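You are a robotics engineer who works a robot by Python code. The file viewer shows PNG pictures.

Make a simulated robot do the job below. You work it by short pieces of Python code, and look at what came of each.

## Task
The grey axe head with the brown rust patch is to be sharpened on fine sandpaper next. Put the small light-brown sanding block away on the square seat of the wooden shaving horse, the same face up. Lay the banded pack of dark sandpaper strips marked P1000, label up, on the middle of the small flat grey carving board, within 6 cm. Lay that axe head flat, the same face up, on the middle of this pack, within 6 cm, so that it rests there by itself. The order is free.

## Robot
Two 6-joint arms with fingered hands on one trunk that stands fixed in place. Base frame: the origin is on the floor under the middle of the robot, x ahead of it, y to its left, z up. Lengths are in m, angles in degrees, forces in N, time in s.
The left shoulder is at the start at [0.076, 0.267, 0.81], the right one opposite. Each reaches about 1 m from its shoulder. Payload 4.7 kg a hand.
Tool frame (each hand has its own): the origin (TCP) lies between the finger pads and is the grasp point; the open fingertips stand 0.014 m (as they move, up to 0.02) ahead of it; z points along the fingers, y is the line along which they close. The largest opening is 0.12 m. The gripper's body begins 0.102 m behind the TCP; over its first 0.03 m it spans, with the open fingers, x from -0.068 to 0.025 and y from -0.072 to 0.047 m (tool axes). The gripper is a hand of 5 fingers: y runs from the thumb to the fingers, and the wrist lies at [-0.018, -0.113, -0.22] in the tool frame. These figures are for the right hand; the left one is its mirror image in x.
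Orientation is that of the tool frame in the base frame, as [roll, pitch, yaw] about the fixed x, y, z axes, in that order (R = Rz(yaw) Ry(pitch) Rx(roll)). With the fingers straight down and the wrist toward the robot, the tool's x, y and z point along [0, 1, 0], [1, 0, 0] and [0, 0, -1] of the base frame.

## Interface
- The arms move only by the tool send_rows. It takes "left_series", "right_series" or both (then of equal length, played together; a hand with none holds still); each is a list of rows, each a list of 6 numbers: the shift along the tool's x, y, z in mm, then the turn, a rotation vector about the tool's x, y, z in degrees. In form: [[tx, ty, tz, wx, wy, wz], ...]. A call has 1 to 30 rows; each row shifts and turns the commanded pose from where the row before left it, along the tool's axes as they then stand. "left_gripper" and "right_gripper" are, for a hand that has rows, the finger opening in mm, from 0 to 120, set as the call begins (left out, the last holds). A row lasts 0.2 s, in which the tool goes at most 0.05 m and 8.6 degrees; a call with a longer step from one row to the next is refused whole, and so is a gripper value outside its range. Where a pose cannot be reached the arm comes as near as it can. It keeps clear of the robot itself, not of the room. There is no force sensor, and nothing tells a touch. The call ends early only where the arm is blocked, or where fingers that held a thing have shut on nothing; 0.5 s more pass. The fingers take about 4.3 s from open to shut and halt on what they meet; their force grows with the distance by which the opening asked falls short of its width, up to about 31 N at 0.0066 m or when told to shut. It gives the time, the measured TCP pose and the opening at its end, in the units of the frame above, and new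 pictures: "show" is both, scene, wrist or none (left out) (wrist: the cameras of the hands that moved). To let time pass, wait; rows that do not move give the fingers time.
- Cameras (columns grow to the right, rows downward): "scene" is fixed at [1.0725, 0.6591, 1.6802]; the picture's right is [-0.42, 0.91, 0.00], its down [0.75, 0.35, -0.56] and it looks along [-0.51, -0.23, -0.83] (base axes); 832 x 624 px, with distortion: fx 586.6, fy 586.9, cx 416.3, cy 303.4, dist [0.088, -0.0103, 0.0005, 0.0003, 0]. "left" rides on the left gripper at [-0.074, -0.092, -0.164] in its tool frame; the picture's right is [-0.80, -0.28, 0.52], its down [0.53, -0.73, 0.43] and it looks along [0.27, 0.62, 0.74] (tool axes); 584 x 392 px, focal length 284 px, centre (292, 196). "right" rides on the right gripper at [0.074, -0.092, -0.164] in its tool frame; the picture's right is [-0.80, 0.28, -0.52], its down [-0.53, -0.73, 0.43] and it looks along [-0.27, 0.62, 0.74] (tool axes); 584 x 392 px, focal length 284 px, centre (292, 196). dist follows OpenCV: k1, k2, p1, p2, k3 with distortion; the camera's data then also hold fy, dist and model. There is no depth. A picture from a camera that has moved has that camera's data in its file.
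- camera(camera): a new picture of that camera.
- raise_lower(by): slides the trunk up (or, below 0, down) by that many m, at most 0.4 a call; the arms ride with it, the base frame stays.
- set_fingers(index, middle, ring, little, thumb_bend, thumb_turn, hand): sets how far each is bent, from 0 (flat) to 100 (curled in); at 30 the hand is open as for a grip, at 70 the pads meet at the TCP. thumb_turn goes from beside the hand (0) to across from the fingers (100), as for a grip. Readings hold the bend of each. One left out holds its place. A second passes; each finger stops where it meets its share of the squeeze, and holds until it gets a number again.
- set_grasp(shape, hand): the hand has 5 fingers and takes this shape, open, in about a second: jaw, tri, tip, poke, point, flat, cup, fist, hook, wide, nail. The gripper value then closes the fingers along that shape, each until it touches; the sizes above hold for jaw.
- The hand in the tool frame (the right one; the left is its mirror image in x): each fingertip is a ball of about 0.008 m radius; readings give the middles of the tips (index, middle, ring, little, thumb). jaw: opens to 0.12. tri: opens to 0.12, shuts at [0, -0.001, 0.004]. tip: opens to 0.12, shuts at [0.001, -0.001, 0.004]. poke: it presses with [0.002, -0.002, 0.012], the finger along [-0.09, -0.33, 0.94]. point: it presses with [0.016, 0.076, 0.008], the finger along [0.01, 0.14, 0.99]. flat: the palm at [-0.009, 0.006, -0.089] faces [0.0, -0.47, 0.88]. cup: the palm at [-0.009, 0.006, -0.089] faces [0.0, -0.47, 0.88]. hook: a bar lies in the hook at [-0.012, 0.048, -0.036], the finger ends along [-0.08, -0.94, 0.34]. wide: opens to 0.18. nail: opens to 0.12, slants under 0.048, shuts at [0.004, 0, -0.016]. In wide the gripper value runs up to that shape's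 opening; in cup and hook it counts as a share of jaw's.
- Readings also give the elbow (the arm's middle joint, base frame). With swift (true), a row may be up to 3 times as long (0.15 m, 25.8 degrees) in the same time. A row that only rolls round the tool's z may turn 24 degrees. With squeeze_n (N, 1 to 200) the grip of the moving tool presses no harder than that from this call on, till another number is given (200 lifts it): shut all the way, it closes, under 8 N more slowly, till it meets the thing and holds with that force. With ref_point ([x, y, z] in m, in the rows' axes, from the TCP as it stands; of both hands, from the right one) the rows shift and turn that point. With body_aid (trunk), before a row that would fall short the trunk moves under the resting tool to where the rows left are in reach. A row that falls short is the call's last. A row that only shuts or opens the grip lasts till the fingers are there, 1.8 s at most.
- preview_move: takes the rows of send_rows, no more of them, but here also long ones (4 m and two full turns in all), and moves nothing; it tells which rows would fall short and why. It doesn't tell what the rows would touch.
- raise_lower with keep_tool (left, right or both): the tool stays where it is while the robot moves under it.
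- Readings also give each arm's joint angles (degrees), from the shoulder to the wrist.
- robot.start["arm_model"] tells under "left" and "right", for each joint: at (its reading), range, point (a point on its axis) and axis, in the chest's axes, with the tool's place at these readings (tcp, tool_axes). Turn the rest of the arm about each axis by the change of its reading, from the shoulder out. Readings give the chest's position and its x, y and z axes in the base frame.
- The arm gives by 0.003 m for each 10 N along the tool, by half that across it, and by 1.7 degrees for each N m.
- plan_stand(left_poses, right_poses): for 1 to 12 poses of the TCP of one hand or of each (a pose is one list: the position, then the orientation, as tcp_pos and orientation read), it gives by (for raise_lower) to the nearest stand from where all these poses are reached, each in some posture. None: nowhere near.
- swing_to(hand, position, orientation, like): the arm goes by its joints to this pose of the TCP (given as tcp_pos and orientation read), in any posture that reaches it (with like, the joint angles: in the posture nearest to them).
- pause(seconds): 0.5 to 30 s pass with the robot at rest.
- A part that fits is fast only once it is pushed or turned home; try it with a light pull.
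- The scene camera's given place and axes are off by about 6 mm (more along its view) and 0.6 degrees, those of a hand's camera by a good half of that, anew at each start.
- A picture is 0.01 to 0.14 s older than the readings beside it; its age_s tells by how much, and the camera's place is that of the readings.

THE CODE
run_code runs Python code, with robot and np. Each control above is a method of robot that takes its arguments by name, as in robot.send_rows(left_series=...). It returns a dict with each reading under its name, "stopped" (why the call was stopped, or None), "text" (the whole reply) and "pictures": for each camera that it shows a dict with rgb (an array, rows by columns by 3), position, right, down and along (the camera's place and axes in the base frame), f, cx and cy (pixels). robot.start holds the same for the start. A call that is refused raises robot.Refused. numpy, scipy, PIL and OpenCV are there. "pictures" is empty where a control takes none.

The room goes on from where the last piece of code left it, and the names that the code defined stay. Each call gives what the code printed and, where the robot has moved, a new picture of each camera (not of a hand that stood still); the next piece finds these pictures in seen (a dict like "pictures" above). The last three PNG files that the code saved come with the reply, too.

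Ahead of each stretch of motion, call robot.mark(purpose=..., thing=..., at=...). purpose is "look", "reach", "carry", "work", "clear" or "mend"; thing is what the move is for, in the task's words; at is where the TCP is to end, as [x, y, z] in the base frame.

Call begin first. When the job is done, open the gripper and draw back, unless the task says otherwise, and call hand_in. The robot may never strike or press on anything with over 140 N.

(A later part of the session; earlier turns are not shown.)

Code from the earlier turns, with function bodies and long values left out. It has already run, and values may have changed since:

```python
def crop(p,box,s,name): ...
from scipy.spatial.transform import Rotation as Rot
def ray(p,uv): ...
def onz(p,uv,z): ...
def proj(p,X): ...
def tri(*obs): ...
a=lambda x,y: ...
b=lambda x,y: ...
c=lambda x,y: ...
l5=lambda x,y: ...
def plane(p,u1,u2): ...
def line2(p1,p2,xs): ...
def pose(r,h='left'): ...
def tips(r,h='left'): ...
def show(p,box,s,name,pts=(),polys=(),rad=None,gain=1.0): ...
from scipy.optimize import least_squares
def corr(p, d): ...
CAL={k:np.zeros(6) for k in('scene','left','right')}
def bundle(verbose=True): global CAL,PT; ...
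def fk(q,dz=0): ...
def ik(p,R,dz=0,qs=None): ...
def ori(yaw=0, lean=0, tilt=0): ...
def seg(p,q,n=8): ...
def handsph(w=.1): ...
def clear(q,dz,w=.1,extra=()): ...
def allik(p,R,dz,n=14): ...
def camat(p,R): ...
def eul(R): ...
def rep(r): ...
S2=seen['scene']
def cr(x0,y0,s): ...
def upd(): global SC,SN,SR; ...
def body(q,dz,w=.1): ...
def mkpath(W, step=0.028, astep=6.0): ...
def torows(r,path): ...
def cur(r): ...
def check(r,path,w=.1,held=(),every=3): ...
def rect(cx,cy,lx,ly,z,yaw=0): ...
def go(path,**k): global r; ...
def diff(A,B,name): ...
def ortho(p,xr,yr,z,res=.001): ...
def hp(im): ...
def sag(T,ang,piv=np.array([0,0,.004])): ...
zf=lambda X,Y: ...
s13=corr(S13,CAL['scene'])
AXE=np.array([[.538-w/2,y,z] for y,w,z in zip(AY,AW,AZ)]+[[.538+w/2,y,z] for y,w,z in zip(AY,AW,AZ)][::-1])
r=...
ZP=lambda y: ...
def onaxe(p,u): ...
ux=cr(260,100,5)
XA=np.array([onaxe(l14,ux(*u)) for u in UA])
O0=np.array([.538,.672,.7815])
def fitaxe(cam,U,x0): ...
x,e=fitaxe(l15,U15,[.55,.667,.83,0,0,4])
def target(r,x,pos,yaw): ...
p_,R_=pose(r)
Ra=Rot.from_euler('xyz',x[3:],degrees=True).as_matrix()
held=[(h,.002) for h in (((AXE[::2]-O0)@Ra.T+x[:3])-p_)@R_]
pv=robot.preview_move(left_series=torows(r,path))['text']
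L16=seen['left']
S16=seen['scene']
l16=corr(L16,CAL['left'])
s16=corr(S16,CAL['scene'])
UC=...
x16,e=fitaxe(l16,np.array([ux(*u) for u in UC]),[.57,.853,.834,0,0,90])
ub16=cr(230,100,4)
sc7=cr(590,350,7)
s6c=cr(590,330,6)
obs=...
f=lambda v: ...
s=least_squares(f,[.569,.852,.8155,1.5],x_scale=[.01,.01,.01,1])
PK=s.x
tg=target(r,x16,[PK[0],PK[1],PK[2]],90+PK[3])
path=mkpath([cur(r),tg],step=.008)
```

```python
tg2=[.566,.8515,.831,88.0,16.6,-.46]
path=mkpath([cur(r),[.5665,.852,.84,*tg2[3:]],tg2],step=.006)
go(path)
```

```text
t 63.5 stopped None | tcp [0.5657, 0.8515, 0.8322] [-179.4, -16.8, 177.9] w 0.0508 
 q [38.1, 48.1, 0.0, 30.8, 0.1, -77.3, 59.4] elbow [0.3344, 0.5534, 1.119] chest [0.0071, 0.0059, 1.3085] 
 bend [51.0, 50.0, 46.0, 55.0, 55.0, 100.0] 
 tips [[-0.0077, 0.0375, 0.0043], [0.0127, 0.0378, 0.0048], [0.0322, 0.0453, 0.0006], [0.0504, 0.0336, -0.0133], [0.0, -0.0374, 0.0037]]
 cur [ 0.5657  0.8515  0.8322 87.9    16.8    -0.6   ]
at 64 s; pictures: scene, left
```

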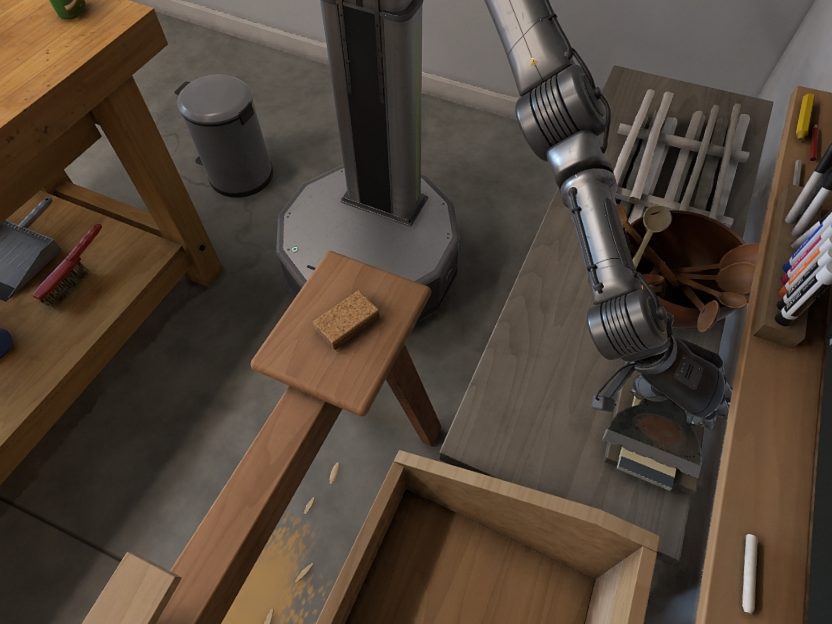

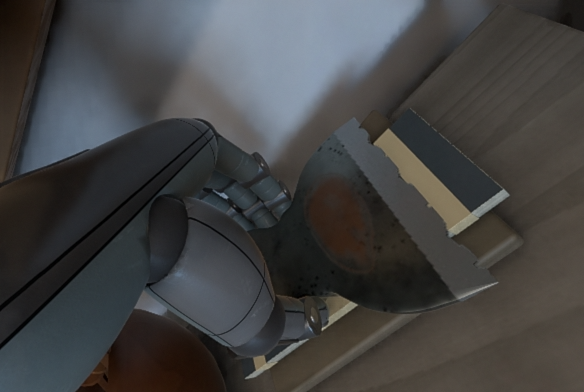

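```python
L17=seen['left']
robot.mark(purpose='clear',thing='grey axe head with the brown rust patch',at=[.59,.58,.95])
r=robot.send_rows(left_series=[[0]*6],left_gripper=104);rep(r)
path=mkpath([cur(r),[.5665,.848,.865,87,16,7,.45],[.585,.78,.89,80,14,7],[.6,.68,.92,64,8,3],[.59,.58,.95,48,2,0]],step=.03)
check(r,path,.104,every=2)
print(robot.preview_move(left_series=torows(r,path))['text'])
```

```text
t 66.5 stopped None | tcp [0.5619, 0.8502, 0.8338] [-179.6, -16.8, 178.0] w 0.1051 
 q [37.5, 48.2, 0.0, 31.6, 0.4, -77.7, 59.5] elbow [0.3347, 0.5551, 1.1175] chest [0.0047, 0.0053, 1.3078] 
 bend [35.0, 35.0, 35.0, 37.0, 35.0, 98.0] 
 tips [[-0.0073, 0.0597, 0.005], [0.0131, 0.0612, 0.0056], [0.0331, 0.0608, -0.0001], [0.0496, 0.059, -0.0186], [-0.0005, -0.0617, 0.0039]]
0 [ 0.562  0.85   0.838 87.985 16.781  0.87 ] [ 39.  48.   0.  29.  -2. -76.  60.] 0.0 [(0.038, 'palm', 'E'), (0.046, 'palm', 'orange')]
2 [ 0.564  0.849  0.855 87.508 16.366  5.996] [ 34.  48.   0.  41.  -4. -81.  62.] 0.0 [(0.034, 'palm', 'shelf'), (0.036, 'palm', 'orange')]
4 [ 0.573  0.83   0.875 85.119 15.397  7.   ] [ 30.  48.   0.  52.  -3. -86.  61.] 0.0 [(0.024, 'palm', 'shelf'), (0.032, 'palm', 'orange')]
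6 [ 0.587  0.769  0.894 78.547 13.522  6.898] [ 26.  47.   0.  69.  -2. -93.  60.] 0.0 [(0.042, 'palm', 'orange'), (0.056, 'thumb', 'pale')]
8 [ 0.597  0.715  0.91  69.915 10.278  4.634] [ 22.  47.   0.  81.   3. -96.  58.] 0.0 [(0.055, 'palm', 'orange'), (0.079, 'fing', 'orange')]
10 [ 0.6    0.661  0.926 60.983  6.868  2.367] [ 20.  47.   0.  92.   9. -97.  56.] 0.0 [(0.071, 'palm', 'orange'), (0.076, 'fing', 'pale')]
12 [ 0.595  0.607  0.942 52.334  3.625  0.718] [ 18.  47.   0. 102.  15. -99.  55.] 0.0 [(0.093, 'fing', 'pale'), (0.1, 'palm', 'orange')]
14 [ 0.59  0.58  0.95 48.    2.   -0.  ] [ 17.  48.   0. 106.  18. -99.  55.] 0.0 [(0.108, 'fing', 'pale'), (0.114, 'elbow', 'A')]
n 15 max 34.90242027305183 4.903237145051401
every row is in reach
left fingertips at the last pose, as now bent (base frame): [[0.635, 0.619, 0.944], [0.621, 0.633, 0.945], [0.606, 0.646, 0.951], [0.592, 0.656, 0.969], [0.548, 0.533, 0.945]]
at 66 s; pictures: scene, left
```

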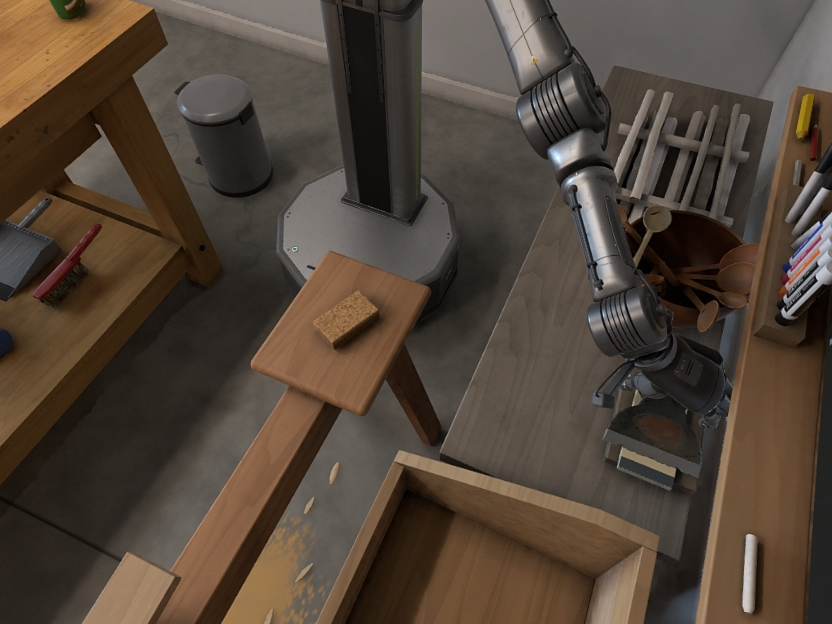

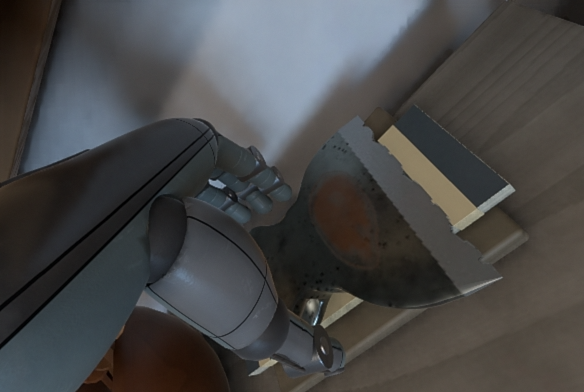

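```python
go(path)
SF=robot.camera(camera='scene')['pictures']['scene'];sf=corr(SF,CAL['scene'])
AX2=(AXE-O0)@Rot.from_euler('z',90.4,degrees=True).as_matrix().T+[.567,.8505,.8145]
show(sf,(590,330,730,505),6,'a.png',polys=[AX2,rect(PK[0],PK[1],.228,.074,PK[2],PK[3]),rect(.567,.857,.198,.127,.801,3.3)],gain=1.5)
diff(S2,SF,'b.png')
show(sf,(240,240,450,430),4,'c.png',gain=1.3)
```

```text
t 70.6 stopped None | tcp [0.5895, 0.5778, 0.9487] [179.9, -2.1, 137.9] w 0.1051 
 q [16.2, 47.5, 0.0, 107.9, 18.1, -100.0, 55.3] elbow [0.2084, 0.5737, 1.0458] chest [0.006, 0.0026, 1.3079] 
 bend [35.0, 35.0, 35.0, 37.0, 35.0, 98.0] 
 tips [[-0.0073, 0.0597, 0.005], [0.0131, 0.0612, 0.0056], [0.0331, 0.0608, -0.0001], [0.0496, 0.059, -0.0186], [-0.0005, -0.0617, 0.0039]]
 cur [ 0.5895  0.5778  0.9487 47.9     2.1     0.1   ]
at 71 s; pictures: scene, left, a.png, b.png, c.png
```

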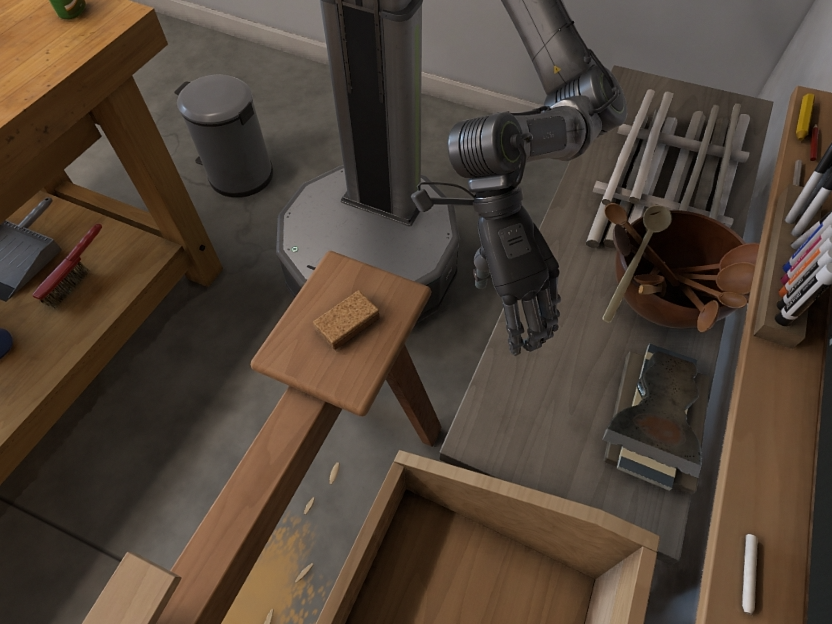

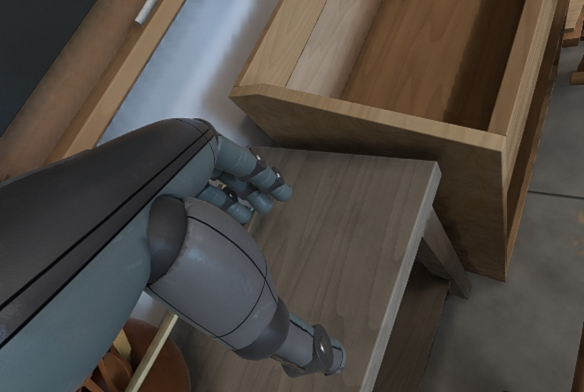

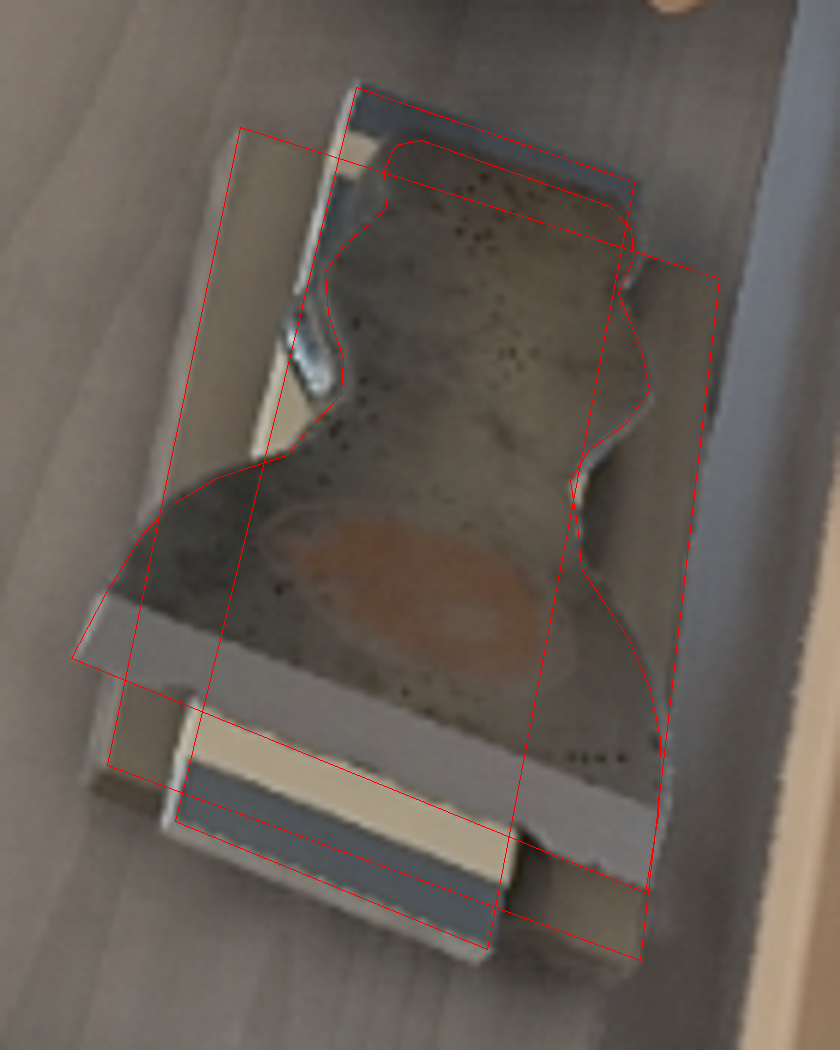

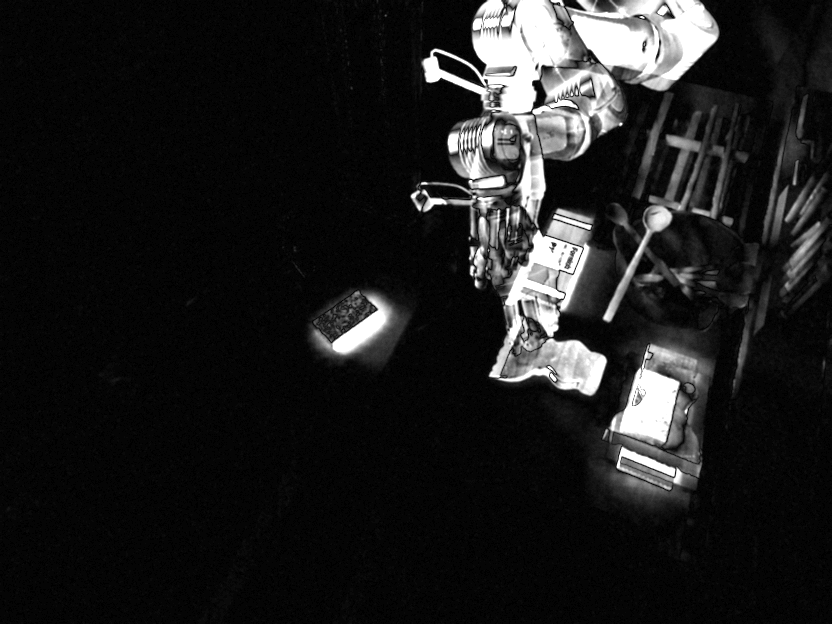

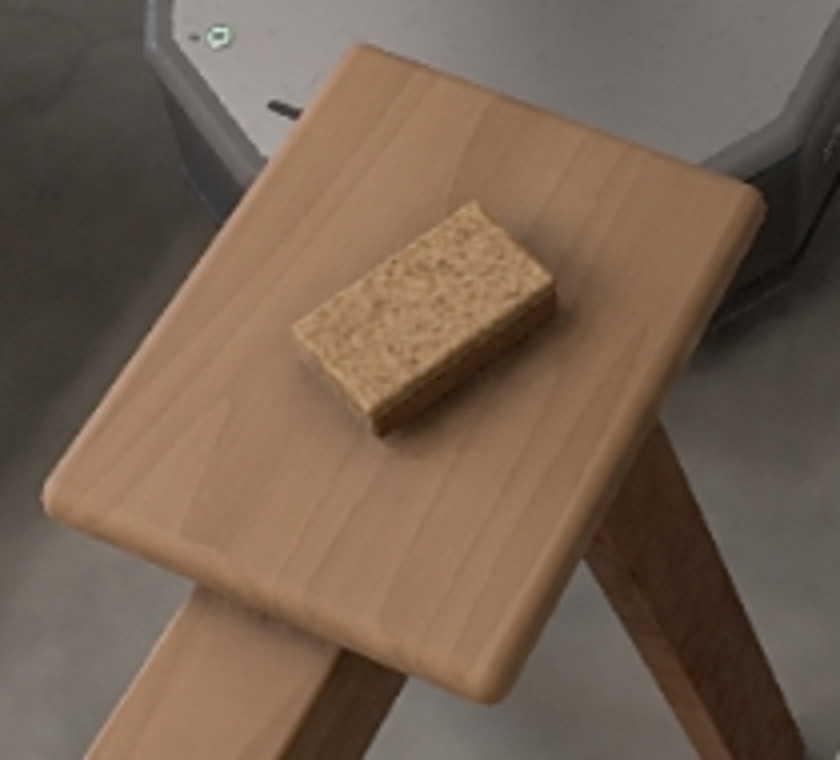

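Request:
hand_in()

```text
Handed in.
```

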